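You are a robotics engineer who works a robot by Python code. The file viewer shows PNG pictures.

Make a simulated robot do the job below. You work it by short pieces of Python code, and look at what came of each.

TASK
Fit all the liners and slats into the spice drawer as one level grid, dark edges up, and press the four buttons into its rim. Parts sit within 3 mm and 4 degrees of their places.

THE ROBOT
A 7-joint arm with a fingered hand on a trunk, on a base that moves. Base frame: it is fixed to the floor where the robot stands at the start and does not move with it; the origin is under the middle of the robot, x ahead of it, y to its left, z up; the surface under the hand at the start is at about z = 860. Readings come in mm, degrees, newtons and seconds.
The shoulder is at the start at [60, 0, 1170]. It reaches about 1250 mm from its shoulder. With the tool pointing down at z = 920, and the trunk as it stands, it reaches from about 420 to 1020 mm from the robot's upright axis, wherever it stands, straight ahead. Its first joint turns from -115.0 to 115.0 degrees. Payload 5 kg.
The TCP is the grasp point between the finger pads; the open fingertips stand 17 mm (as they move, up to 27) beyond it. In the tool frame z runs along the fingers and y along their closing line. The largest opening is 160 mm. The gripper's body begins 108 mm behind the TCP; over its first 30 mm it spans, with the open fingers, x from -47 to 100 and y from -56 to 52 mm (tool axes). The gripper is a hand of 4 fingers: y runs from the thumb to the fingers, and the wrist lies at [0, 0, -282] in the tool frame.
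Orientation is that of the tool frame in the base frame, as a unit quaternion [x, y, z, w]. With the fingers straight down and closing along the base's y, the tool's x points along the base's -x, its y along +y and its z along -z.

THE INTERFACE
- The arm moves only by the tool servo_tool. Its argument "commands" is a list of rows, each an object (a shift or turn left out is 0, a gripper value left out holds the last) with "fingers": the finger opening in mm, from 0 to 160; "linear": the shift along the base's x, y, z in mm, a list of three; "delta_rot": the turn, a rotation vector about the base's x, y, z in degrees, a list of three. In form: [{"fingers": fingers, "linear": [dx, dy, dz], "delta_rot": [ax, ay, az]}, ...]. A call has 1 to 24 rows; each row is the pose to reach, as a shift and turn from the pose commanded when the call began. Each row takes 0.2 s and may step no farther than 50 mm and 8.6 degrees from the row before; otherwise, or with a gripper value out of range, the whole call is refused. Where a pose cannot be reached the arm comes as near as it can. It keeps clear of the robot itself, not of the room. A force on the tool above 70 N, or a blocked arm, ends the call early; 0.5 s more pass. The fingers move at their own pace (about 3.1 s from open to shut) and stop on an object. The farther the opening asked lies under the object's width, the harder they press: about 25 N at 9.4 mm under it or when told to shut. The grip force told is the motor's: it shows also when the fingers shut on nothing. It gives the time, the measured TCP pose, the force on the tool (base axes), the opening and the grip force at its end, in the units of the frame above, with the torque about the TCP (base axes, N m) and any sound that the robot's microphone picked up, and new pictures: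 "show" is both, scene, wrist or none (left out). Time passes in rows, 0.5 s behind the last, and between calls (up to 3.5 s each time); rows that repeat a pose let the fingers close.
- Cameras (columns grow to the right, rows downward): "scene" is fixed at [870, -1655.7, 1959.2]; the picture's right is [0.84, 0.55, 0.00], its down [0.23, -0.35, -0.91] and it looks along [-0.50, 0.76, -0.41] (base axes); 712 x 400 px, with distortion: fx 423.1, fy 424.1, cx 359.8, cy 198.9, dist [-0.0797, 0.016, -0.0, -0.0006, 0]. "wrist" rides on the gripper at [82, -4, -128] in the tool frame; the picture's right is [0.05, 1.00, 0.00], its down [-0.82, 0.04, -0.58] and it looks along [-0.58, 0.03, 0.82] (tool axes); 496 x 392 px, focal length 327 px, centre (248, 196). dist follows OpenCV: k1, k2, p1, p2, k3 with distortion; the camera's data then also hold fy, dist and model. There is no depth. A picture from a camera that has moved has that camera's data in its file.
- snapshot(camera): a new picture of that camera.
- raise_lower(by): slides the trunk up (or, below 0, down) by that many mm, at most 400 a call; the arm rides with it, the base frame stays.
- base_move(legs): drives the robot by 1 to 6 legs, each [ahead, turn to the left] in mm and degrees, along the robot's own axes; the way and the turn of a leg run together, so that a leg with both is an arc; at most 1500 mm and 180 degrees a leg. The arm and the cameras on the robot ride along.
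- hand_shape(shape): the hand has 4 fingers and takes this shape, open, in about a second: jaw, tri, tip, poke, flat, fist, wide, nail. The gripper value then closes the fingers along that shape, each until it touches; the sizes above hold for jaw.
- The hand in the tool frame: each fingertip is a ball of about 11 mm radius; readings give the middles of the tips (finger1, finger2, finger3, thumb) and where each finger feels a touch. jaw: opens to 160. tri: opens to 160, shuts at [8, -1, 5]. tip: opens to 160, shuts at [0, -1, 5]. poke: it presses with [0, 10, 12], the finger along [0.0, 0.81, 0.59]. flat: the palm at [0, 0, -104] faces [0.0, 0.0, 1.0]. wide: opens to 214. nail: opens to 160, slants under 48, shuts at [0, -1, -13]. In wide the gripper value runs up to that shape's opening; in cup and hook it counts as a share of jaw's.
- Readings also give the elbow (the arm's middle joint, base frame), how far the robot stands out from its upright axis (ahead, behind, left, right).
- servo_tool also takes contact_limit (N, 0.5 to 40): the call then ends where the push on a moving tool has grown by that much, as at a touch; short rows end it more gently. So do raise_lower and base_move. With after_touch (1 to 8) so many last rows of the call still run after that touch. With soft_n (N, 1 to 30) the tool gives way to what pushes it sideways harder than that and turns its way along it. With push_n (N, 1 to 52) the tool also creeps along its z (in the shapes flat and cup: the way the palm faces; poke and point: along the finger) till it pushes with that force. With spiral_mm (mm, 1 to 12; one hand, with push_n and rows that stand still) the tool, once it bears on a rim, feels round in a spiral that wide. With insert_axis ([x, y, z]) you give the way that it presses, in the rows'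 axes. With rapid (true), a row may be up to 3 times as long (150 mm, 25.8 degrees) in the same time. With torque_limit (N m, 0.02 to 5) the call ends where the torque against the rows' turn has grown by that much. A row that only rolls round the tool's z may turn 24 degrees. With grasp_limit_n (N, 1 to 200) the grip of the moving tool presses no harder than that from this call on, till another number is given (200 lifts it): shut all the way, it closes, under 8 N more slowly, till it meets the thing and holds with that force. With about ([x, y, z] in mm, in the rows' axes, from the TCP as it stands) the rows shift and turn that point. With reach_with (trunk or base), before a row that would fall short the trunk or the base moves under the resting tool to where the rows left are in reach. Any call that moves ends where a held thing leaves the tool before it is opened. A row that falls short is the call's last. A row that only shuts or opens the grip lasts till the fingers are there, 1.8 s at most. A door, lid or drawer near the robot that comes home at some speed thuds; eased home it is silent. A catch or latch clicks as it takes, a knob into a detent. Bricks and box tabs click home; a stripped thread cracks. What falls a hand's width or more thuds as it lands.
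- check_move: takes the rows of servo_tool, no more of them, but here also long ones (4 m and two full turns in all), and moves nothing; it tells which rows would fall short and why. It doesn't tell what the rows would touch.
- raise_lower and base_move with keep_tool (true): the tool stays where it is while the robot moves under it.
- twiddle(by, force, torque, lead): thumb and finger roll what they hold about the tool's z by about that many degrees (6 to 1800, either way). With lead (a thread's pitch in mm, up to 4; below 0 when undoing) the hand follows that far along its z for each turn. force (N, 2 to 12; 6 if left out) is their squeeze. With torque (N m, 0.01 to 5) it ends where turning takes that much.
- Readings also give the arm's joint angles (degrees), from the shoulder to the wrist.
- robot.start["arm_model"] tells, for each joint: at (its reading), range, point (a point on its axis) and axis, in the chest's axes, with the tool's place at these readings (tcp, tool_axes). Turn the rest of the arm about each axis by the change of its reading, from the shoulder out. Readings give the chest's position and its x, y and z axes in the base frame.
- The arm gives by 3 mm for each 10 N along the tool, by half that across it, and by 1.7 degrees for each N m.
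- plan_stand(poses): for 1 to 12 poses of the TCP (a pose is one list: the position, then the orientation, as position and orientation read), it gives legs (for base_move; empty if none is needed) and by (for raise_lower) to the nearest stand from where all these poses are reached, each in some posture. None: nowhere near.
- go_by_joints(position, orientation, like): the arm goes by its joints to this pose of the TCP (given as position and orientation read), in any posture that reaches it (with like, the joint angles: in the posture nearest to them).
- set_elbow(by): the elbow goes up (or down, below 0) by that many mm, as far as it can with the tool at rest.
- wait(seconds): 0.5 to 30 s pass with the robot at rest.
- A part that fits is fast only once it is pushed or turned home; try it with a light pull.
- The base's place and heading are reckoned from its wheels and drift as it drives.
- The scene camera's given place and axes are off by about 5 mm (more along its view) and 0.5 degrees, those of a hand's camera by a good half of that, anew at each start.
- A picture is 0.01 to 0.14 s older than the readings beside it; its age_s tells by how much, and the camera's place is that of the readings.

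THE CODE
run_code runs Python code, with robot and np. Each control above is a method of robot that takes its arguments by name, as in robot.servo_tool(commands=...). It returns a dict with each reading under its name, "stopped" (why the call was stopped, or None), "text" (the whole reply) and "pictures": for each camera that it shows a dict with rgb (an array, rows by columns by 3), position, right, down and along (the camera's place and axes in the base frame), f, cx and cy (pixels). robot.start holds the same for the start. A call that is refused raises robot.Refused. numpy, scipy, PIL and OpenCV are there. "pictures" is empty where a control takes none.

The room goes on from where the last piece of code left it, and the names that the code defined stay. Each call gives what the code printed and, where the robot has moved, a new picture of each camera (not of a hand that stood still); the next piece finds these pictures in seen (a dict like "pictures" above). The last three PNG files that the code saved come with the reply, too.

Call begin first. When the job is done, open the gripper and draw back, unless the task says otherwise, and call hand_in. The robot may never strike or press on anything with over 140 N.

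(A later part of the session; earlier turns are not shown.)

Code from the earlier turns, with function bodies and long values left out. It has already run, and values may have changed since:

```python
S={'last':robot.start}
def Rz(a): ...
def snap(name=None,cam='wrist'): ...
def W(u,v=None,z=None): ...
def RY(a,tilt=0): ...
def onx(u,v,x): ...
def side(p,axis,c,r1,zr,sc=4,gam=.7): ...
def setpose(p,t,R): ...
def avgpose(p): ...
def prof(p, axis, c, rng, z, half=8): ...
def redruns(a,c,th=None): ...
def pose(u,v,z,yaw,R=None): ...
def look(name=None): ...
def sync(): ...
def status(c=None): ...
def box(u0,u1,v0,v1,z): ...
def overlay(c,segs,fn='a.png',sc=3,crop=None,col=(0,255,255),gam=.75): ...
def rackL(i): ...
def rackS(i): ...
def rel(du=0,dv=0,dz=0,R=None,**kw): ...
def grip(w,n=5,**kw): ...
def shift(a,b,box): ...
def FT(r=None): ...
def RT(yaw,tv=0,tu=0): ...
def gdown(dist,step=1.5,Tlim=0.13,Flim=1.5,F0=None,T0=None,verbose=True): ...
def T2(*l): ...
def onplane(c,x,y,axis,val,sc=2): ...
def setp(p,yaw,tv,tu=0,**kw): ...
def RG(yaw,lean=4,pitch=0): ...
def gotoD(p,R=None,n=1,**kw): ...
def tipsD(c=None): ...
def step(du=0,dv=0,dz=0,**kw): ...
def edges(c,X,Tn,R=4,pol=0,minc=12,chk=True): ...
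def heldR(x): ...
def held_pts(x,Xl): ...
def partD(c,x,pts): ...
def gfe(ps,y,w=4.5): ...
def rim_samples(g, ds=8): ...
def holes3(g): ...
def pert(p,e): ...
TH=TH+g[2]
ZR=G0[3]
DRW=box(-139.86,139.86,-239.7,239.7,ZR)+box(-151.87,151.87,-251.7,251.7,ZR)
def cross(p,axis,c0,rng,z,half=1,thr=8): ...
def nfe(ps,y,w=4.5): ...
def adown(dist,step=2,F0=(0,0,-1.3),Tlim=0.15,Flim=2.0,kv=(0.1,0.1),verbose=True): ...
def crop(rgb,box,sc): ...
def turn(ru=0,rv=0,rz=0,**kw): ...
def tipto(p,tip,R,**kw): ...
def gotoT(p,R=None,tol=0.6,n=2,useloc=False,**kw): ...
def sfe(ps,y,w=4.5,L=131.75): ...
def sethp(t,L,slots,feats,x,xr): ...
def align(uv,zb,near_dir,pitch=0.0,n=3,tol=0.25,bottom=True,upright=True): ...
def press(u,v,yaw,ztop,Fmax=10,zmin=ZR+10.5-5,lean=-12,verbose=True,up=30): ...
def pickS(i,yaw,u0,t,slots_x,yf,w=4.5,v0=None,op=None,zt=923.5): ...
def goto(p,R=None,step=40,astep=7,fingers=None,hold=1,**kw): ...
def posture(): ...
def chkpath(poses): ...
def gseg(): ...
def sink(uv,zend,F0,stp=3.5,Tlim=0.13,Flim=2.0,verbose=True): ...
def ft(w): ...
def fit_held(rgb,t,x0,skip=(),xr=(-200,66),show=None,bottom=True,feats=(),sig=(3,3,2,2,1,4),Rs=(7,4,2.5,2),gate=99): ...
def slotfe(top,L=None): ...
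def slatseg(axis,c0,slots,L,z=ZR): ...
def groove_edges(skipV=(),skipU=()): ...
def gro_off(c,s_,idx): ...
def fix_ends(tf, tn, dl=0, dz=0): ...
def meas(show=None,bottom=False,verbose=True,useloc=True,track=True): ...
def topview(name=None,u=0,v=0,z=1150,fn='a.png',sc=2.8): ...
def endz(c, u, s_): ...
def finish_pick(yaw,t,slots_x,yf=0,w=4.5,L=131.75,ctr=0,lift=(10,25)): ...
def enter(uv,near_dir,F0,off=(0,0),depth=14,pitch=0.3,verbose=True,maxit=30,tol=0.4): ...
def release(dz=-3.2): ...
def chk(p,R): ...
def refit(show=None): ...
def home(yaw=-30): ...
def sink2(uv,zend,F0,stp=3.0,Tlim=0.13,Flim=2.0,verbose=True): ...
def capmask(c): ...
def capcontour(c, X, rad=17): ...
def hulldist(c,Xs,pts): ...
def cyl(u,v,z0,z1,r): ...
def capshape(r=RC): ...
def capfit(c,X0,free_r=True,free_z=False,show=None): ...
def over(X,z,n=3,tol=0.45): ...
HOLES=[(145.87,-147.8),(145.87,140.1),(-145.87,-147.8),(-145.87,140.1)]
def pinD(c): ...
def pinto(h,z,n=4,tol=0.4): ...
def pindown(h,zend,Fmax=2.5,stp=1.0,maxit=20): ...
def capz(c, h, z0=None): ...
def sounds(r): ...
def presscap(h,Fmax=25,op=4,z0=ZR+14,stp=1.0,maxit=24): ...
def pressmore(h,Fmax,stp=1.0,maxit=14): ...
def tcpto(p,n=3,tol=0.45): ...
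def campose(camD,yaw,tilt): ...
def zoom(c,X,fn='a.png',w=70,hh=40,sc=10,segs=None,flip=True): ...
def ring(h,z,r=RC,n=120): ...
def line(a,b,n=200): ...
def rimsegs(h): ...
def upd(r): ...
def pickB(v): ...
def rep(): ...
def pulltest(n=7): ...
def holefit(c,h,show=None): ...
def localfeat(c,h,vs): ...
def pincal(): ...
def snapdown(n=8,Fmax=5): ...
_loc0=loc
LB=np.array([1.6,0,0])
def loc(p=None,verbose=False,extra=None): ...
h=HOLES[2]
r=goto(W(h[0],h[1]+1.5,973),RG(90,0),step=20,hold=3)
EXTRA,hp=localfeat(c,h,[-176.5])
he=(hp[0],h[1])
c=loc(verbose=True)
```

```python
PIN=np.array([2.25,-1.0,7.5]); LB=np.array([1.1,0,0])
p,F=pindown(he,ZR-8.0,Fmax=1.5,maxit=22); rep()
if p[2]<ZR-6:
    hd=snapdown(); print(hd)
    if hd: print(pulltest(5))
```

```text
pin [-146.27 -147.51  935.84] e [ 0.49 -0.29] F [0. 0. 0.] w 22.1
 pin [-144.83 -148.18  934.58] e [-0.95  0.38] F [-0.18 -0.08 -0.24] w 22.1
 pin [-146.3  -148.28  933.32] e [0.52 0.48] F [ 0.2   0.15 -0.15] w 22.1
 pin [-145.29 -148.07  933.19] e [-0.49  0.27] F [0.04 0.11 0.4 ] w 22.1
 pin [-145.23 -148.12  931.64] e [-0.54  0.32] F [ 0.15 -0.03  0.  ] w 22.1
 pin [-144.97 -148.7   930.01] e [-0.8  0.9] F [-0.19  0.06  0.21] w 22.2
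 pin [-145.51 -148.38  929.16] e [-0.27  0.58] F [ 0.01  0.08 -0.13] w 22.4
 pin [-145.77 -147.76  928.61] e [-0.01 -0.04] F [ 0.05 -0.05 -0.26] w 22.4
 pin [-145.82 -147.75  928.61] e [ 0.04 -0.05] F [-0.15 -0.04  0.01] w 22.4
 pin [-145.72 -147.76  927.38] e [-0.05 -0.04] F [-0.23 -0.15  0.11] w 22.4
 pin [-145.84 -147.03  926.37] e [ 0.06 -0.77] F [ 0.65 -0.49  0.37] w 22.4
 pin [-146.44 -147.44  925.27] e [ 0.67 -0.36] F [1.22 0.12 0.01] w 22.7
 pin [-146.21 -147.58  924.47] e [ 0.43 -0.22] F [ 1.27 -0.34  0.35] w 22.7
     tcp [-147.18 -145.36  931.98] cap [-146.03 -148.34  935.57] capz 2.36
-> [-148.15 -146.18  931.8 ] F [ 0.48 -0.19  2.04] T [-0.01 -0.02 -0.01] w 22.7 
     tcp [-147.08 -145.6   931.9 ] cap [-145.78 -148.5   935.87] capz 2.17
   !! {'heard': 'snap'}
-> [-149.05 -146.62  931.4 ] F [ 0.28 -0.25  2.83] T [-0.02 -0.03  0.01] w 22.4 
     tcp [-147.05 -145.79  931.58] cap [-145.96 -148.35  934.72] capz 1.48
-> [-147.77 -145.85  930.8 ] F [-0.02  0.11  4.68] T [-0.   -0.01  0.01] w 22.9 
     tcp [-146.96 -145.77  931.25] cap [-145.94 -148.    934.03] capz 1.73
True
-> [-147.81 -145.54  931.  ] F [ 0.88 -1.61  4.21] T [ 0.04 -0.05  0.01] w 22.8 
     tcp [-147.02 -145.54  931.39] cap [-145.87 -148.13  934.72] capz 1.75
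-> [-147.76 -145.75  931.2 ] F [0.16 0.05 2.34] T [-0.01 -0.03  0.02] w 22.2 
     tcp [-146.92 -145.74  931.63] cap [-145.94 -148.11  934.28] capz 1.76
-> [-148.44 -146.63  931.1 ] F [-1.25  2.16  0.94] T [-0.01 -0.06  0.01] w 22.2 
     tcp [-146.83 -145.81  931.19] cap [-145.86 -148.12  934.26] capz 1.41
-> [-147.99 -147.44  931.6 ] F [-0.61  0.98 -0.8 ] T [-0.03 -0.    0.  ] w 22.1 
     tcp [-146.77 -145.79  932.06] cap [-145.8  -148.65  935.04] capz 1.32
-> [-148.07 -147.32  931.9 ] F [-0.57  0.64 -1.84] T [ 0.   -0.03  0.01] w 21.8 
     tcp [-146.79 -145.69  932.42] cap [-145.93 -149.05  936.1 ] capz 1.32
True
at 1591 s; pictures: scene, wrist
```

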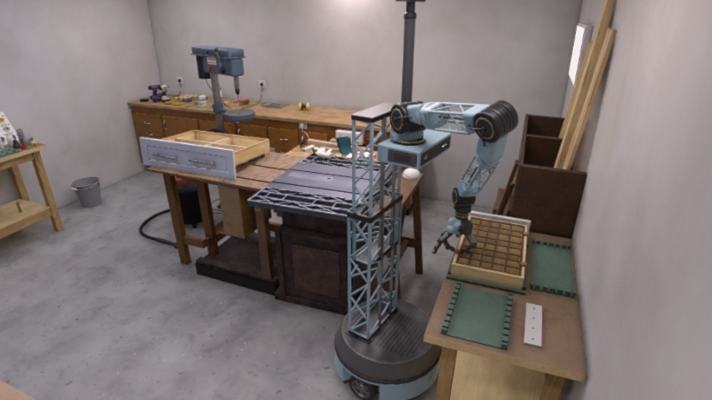

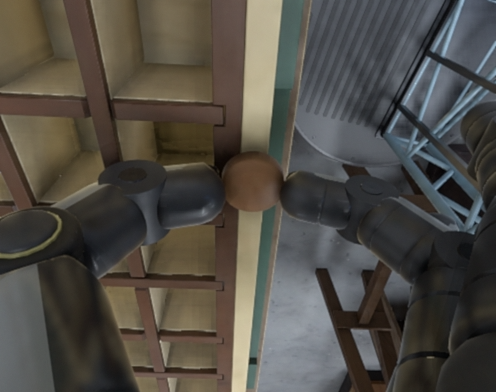

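```python
r=grip(38,6); step(0,0,16,step=7); c=loc(); print(capz(c,he),capfit(c,[he[0],he[1],ZR+2],free_z=True))
log=presscap(he,Fmax=11,z0=ZR+12,stp=1.3); step(0,0,20,step=6); r=grip(37,6); c=loc(); print(capz(c,he),capfit(c,[he[0],he[1],ZR+2],free_z=True))
EXTRA=[]; LB=np.zeros(3)
rel(0,0,50,step=15); goto(W(-60,-148,1020),RG(60,0),step=20); goto(W(80,-150,1060),RG(0,0),step=20); goto(W(90,-100,1300),RG(0,0),step=30); posture()
r=upd(robot.hand_shape(shape='jaw')); r=grip(160,4,grasp_limit_n=200)
goto(W(90,-100,1430)); r=upd(robot.raise_lower(by=-280)); sync(); posture()
```

```text
-> [-148.81 -147.48  948.8 ] F [-0.58  0.01  0.13] T [ 0.01 -0.03 -0.02] w 37.6 
(np.float64(1.79), array([-0.01, -0.  ]), 19) (array([-146.15, -148.52,   13.57,  935.28]), 27, 34)
 t [-145.81 -146.83  943.28] F [ 0.19 -0.02 -0.17] tipz [-10.1 -14.3] tipy [ 13.  -14.9] {}
 t [-146.01 -146.55  941.79] F [-0.48  0.    2.57] tipz [-12.  -14.3] tipy [ 11.9 -14.9] {}
 t [-146.12 -146.86  941.75] F [0.99 2.26 6.4 ] tipz [-12.  -13.7] tipy [ 11.9 -13.9] {}
 t [-146.59 -146.91  941.66] F [1.9  0.66 9.35] tipz [-12.  -13.5] tipy [ 11.9 -14.6] {}
 t [-146.16 -146.88  941.5 ] F [ 1.15 -0.62 15.38] tipz [-12.  -13.5] tipy [ 11.9 -14.6] {}
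-> [-148.85 -148.18  957.3 ] F [-0.08  0.03  0.02] T [-0.03  0.03  0.02] w 5.0 
(np.float64(1.8), array([-0.01, -0.  ]), 18) (array([-146.22, -148.37,   13.59,  935.05]), 27, 32)
[39.4, 37.1, 57.3, 124.9, -47.2, 43.3, -51.4] [330.4, -174.5, 1892.3] [320.0, -140.0] chest 1509.1
[51.6, 28.7, 72.8, 120.2, -33.6, 55.4, -61.5] [249.9, -173.4, 1662.8] None chest 1229.1
at 1622 s; pictures: scene, wrist
```

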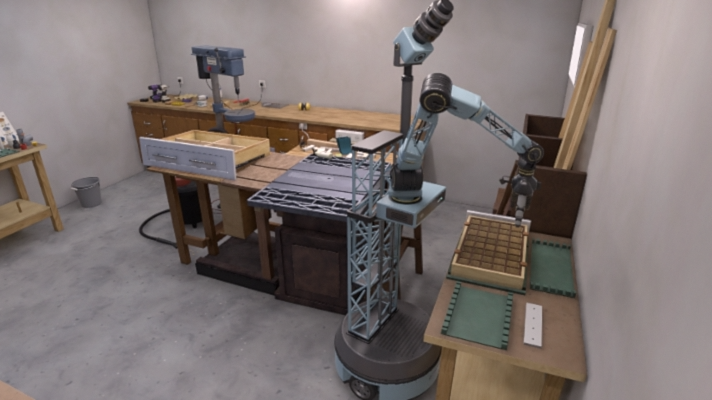

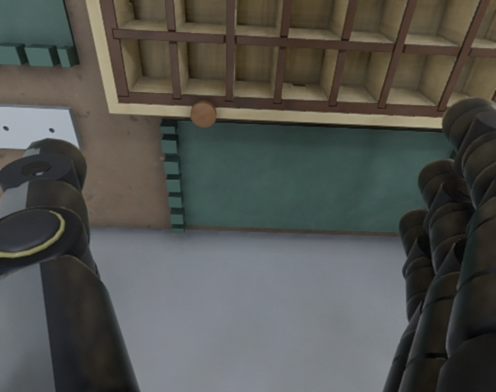

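```python
c=topview('final',u=30,v=0,z=1200,fn='a.png',sc=2.4); posture()
allsegs=list(DRW)
for u in (-82.3,-34.3,15.6,71.4): allsegs+=slatseg('v',u,[],231.75)
for v in (-175.9,-120.3,-68.0,-8.1,45.6,111.8,167.5): allsegs+=slatseg('u',v,[],131.75)
r=goto(W(0,-215,1075),RY(80,-8),fingers=160,hold=3); posture(); c=loc(verbose=True); overlay(c,allsegs,fn='b.png',sc=3)
goto(W(20,0,1100),RY(0,0)); r=goto(W(0,215,1085),RY(-90,-8),fingers=160,hold=3); posture(); c=loc(verbose=True); overlay(c,allsegs,fn='c.png',sc=3)
```

```text
[31.4, 37.5, 67.2, 106.4, -18.7, 89.5, -55.4] [349.6, -130.6, 1617.8] [260.0, -150.0] chest 1229.1
[78.2, 58.6, 90.6, 130.9, -58.6, 64.7, -135.1] [188.1, -405.8, 1489.4] [360.0, -50.0] chest 1227.5
loc [ 1.26 -0.75 -0.77] [ 0.01 -0.03 -0.02] 391 0
[-10.4, 24.9, 45.1, 121.0, -30.8, 51.0, 64.2] [287.5, 73.3, 1667.8] [120.0, -270.0] chest 1229.5
loc [0.3  0.05 0.43] [-0.03 -0.01  0.01] 442 0
at 1633 s; pictures: scene, wrist, a.png, b.png, c.png
```

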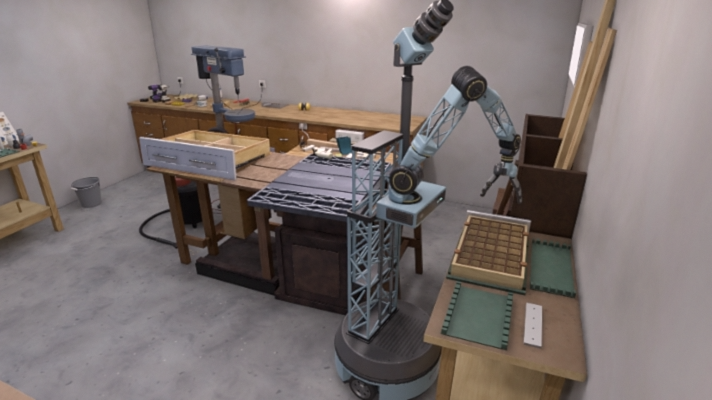

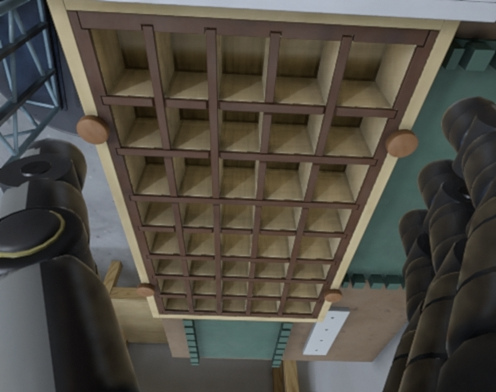

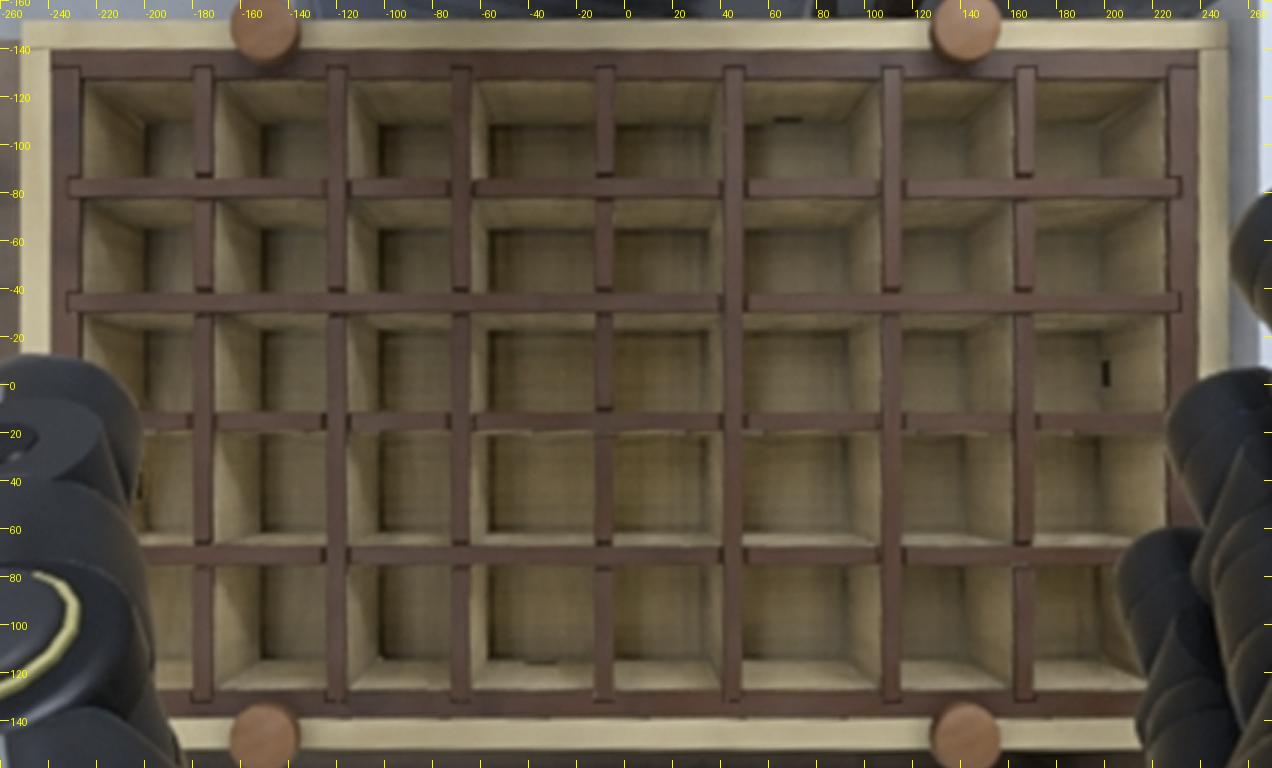

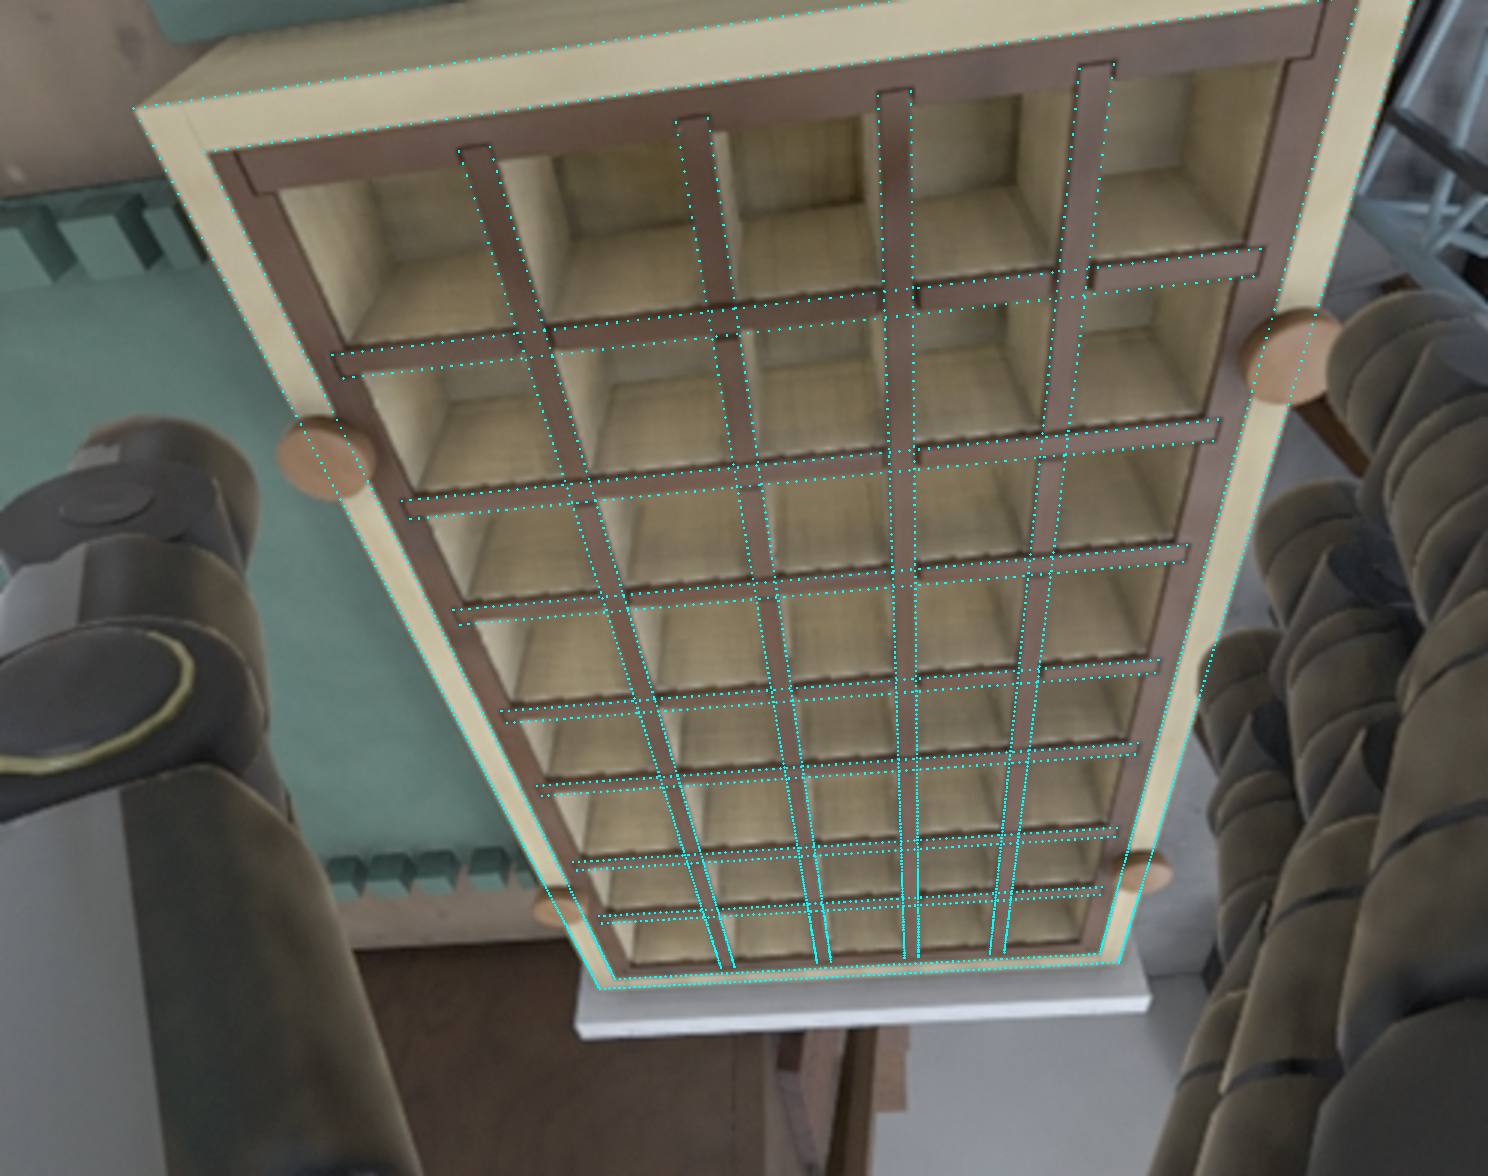

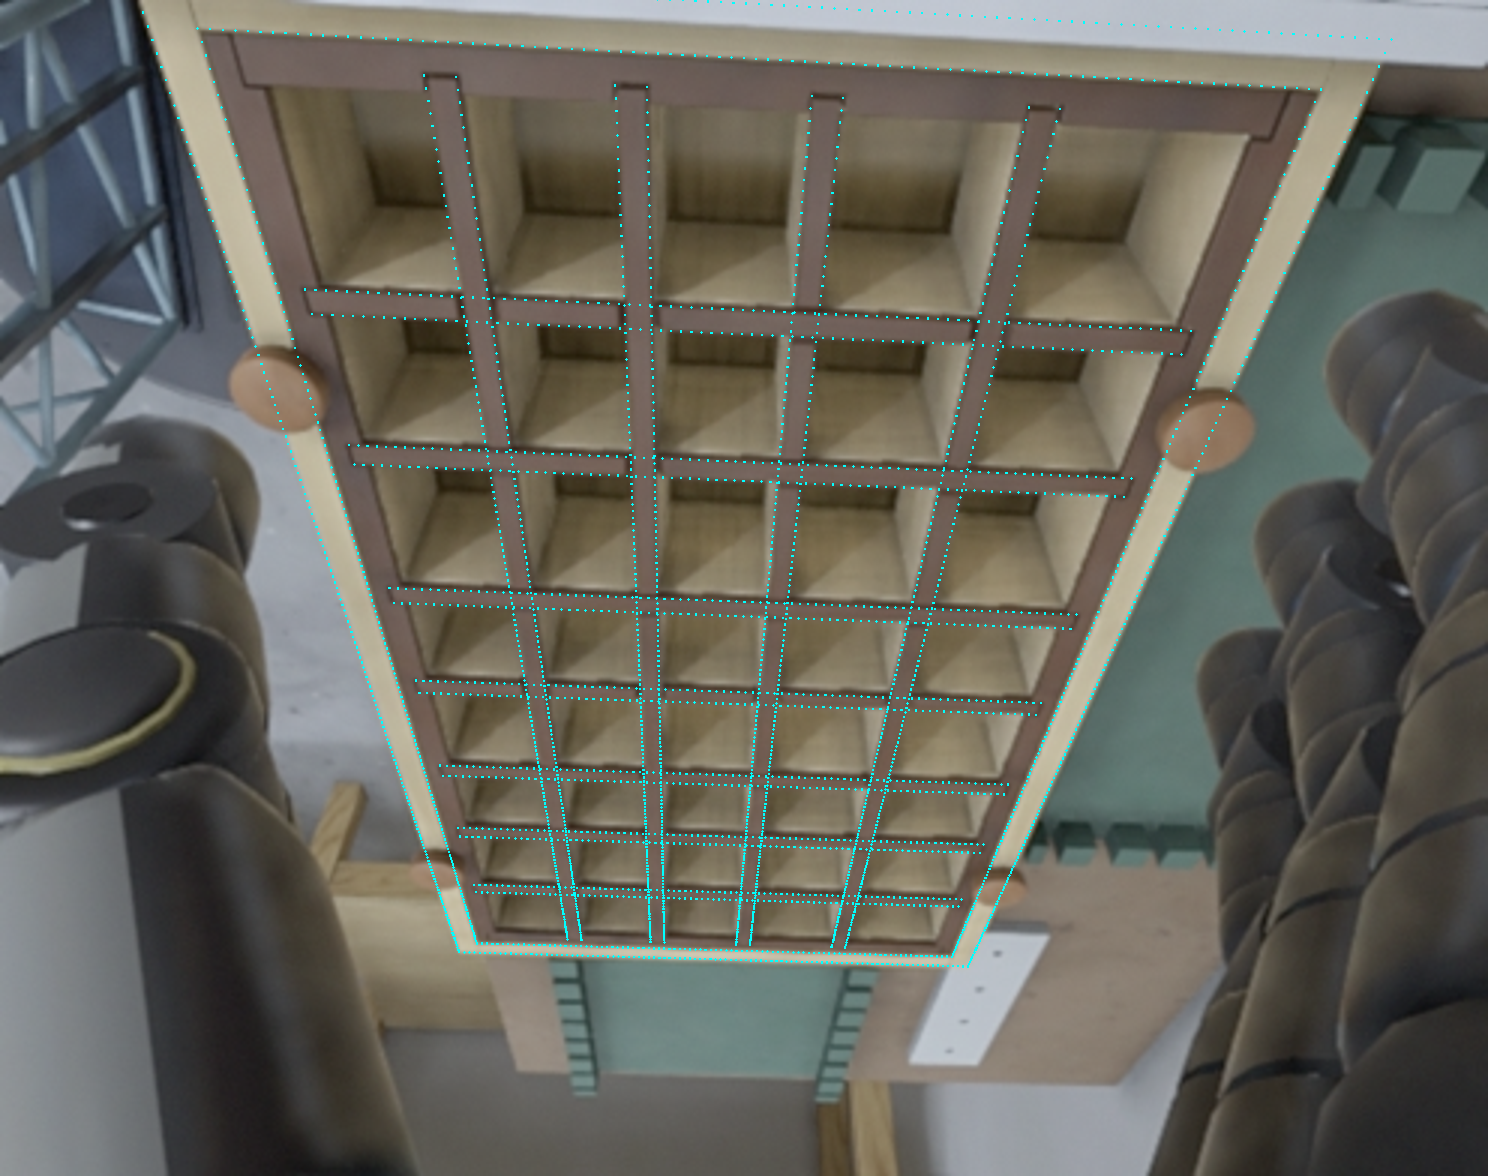

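```python
goto(W(146,-100,1060),RG(-90,0)); r=upd(robot.hand_shape(shape='nail')); r=grip(37,10); goto(W(146.5,-147.8,985),RG(-90,0),fingers=20,hold=3); posture()
he=HOLES[0]; log=presscap(he,Fmax=11,z0=ZR+12,stp=1.3); step(0,0,22,step=6); r=grip(37,6); c=loc(); print(capz(c,he))
goto(W(120,-120,1080)); r=upd(robot.hand_shape(shape='jaw')); r=grip(160,4); r=goto(W(20,120,1200),RY(-90,5),fingers=160,hold=4); posture(); print(r['grip_width'],FT(r))
```

```text
[26.8, 36.8, 37.1, 116.4, -35.8, 38.3, 22.6] [363.6, -121.8, 1609.6] [240.0, -220.0] chest 1230.0
 t [ 145.73 -147.33  943.56] F [ 0.41  0.22 -0.05] tipz [-12.7 -13.3] tipy [ 13.3 -14.2] {}
 t [ 145.74 -147.61  942.36] F [ 0.15 -0.06  1.41] tipz [-12.7 -13.3] tipy [ 13.3 -14.2] {}
 t [ 145.52 -147.14  941.95] F [-0.03 -1.01  4.86] tipz [-12.2 -13.9] tipy [ 12.  -13.3] {}
 t [ 145.82 -147.19  941.96] F [-0.34 -0.7   8.07] tipz [-12.2 -14.1] tipy [ 12.  -15.6] {}
 t [ 145.89 -147.29  941.75] F [-0.62 -0.41 10.49] tipz [-12.2 -14.1] tipy [ 12.  -15.6] {}
 t [ 145.65 -147.29  941.87] F [ 0.16 -0.01 13.18] tipz [-12.2 -14.1] tipy [ 12.  -15.6] {}
-> [ 147.87 -146.14  957.7 ] F [-0.22  0.35  0.56] T [0.01 0.02 0.02] w 4.3 
(np.float64(1.86), array([0.01, 0.  ]), 29)
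[26.4, 8.7, 62.0, 122.8, -4.3, 51.0, 26.8] [162.0, -8.7, 1720.6] [150.0, -260.0] chest 1229.0
160.1 (array([-0.36,  0.41,  0.55]), array([ 0.01,  0.01, -0.02]))
at 1662 s; pictures: scene, wrist
```

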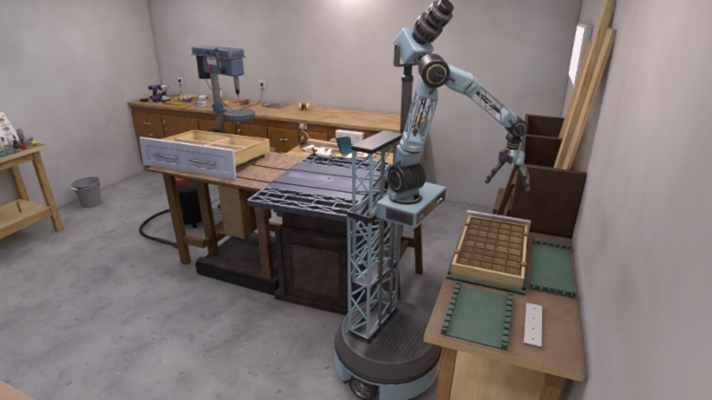

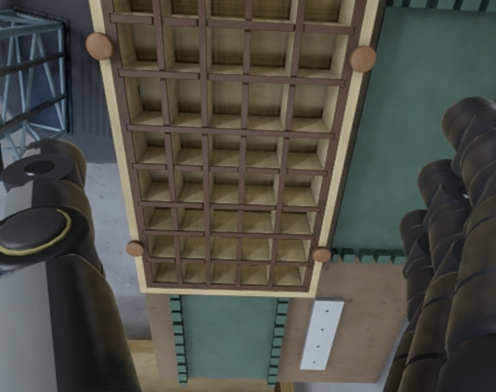

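Request:
hand_in()

```text
Handed in.
```

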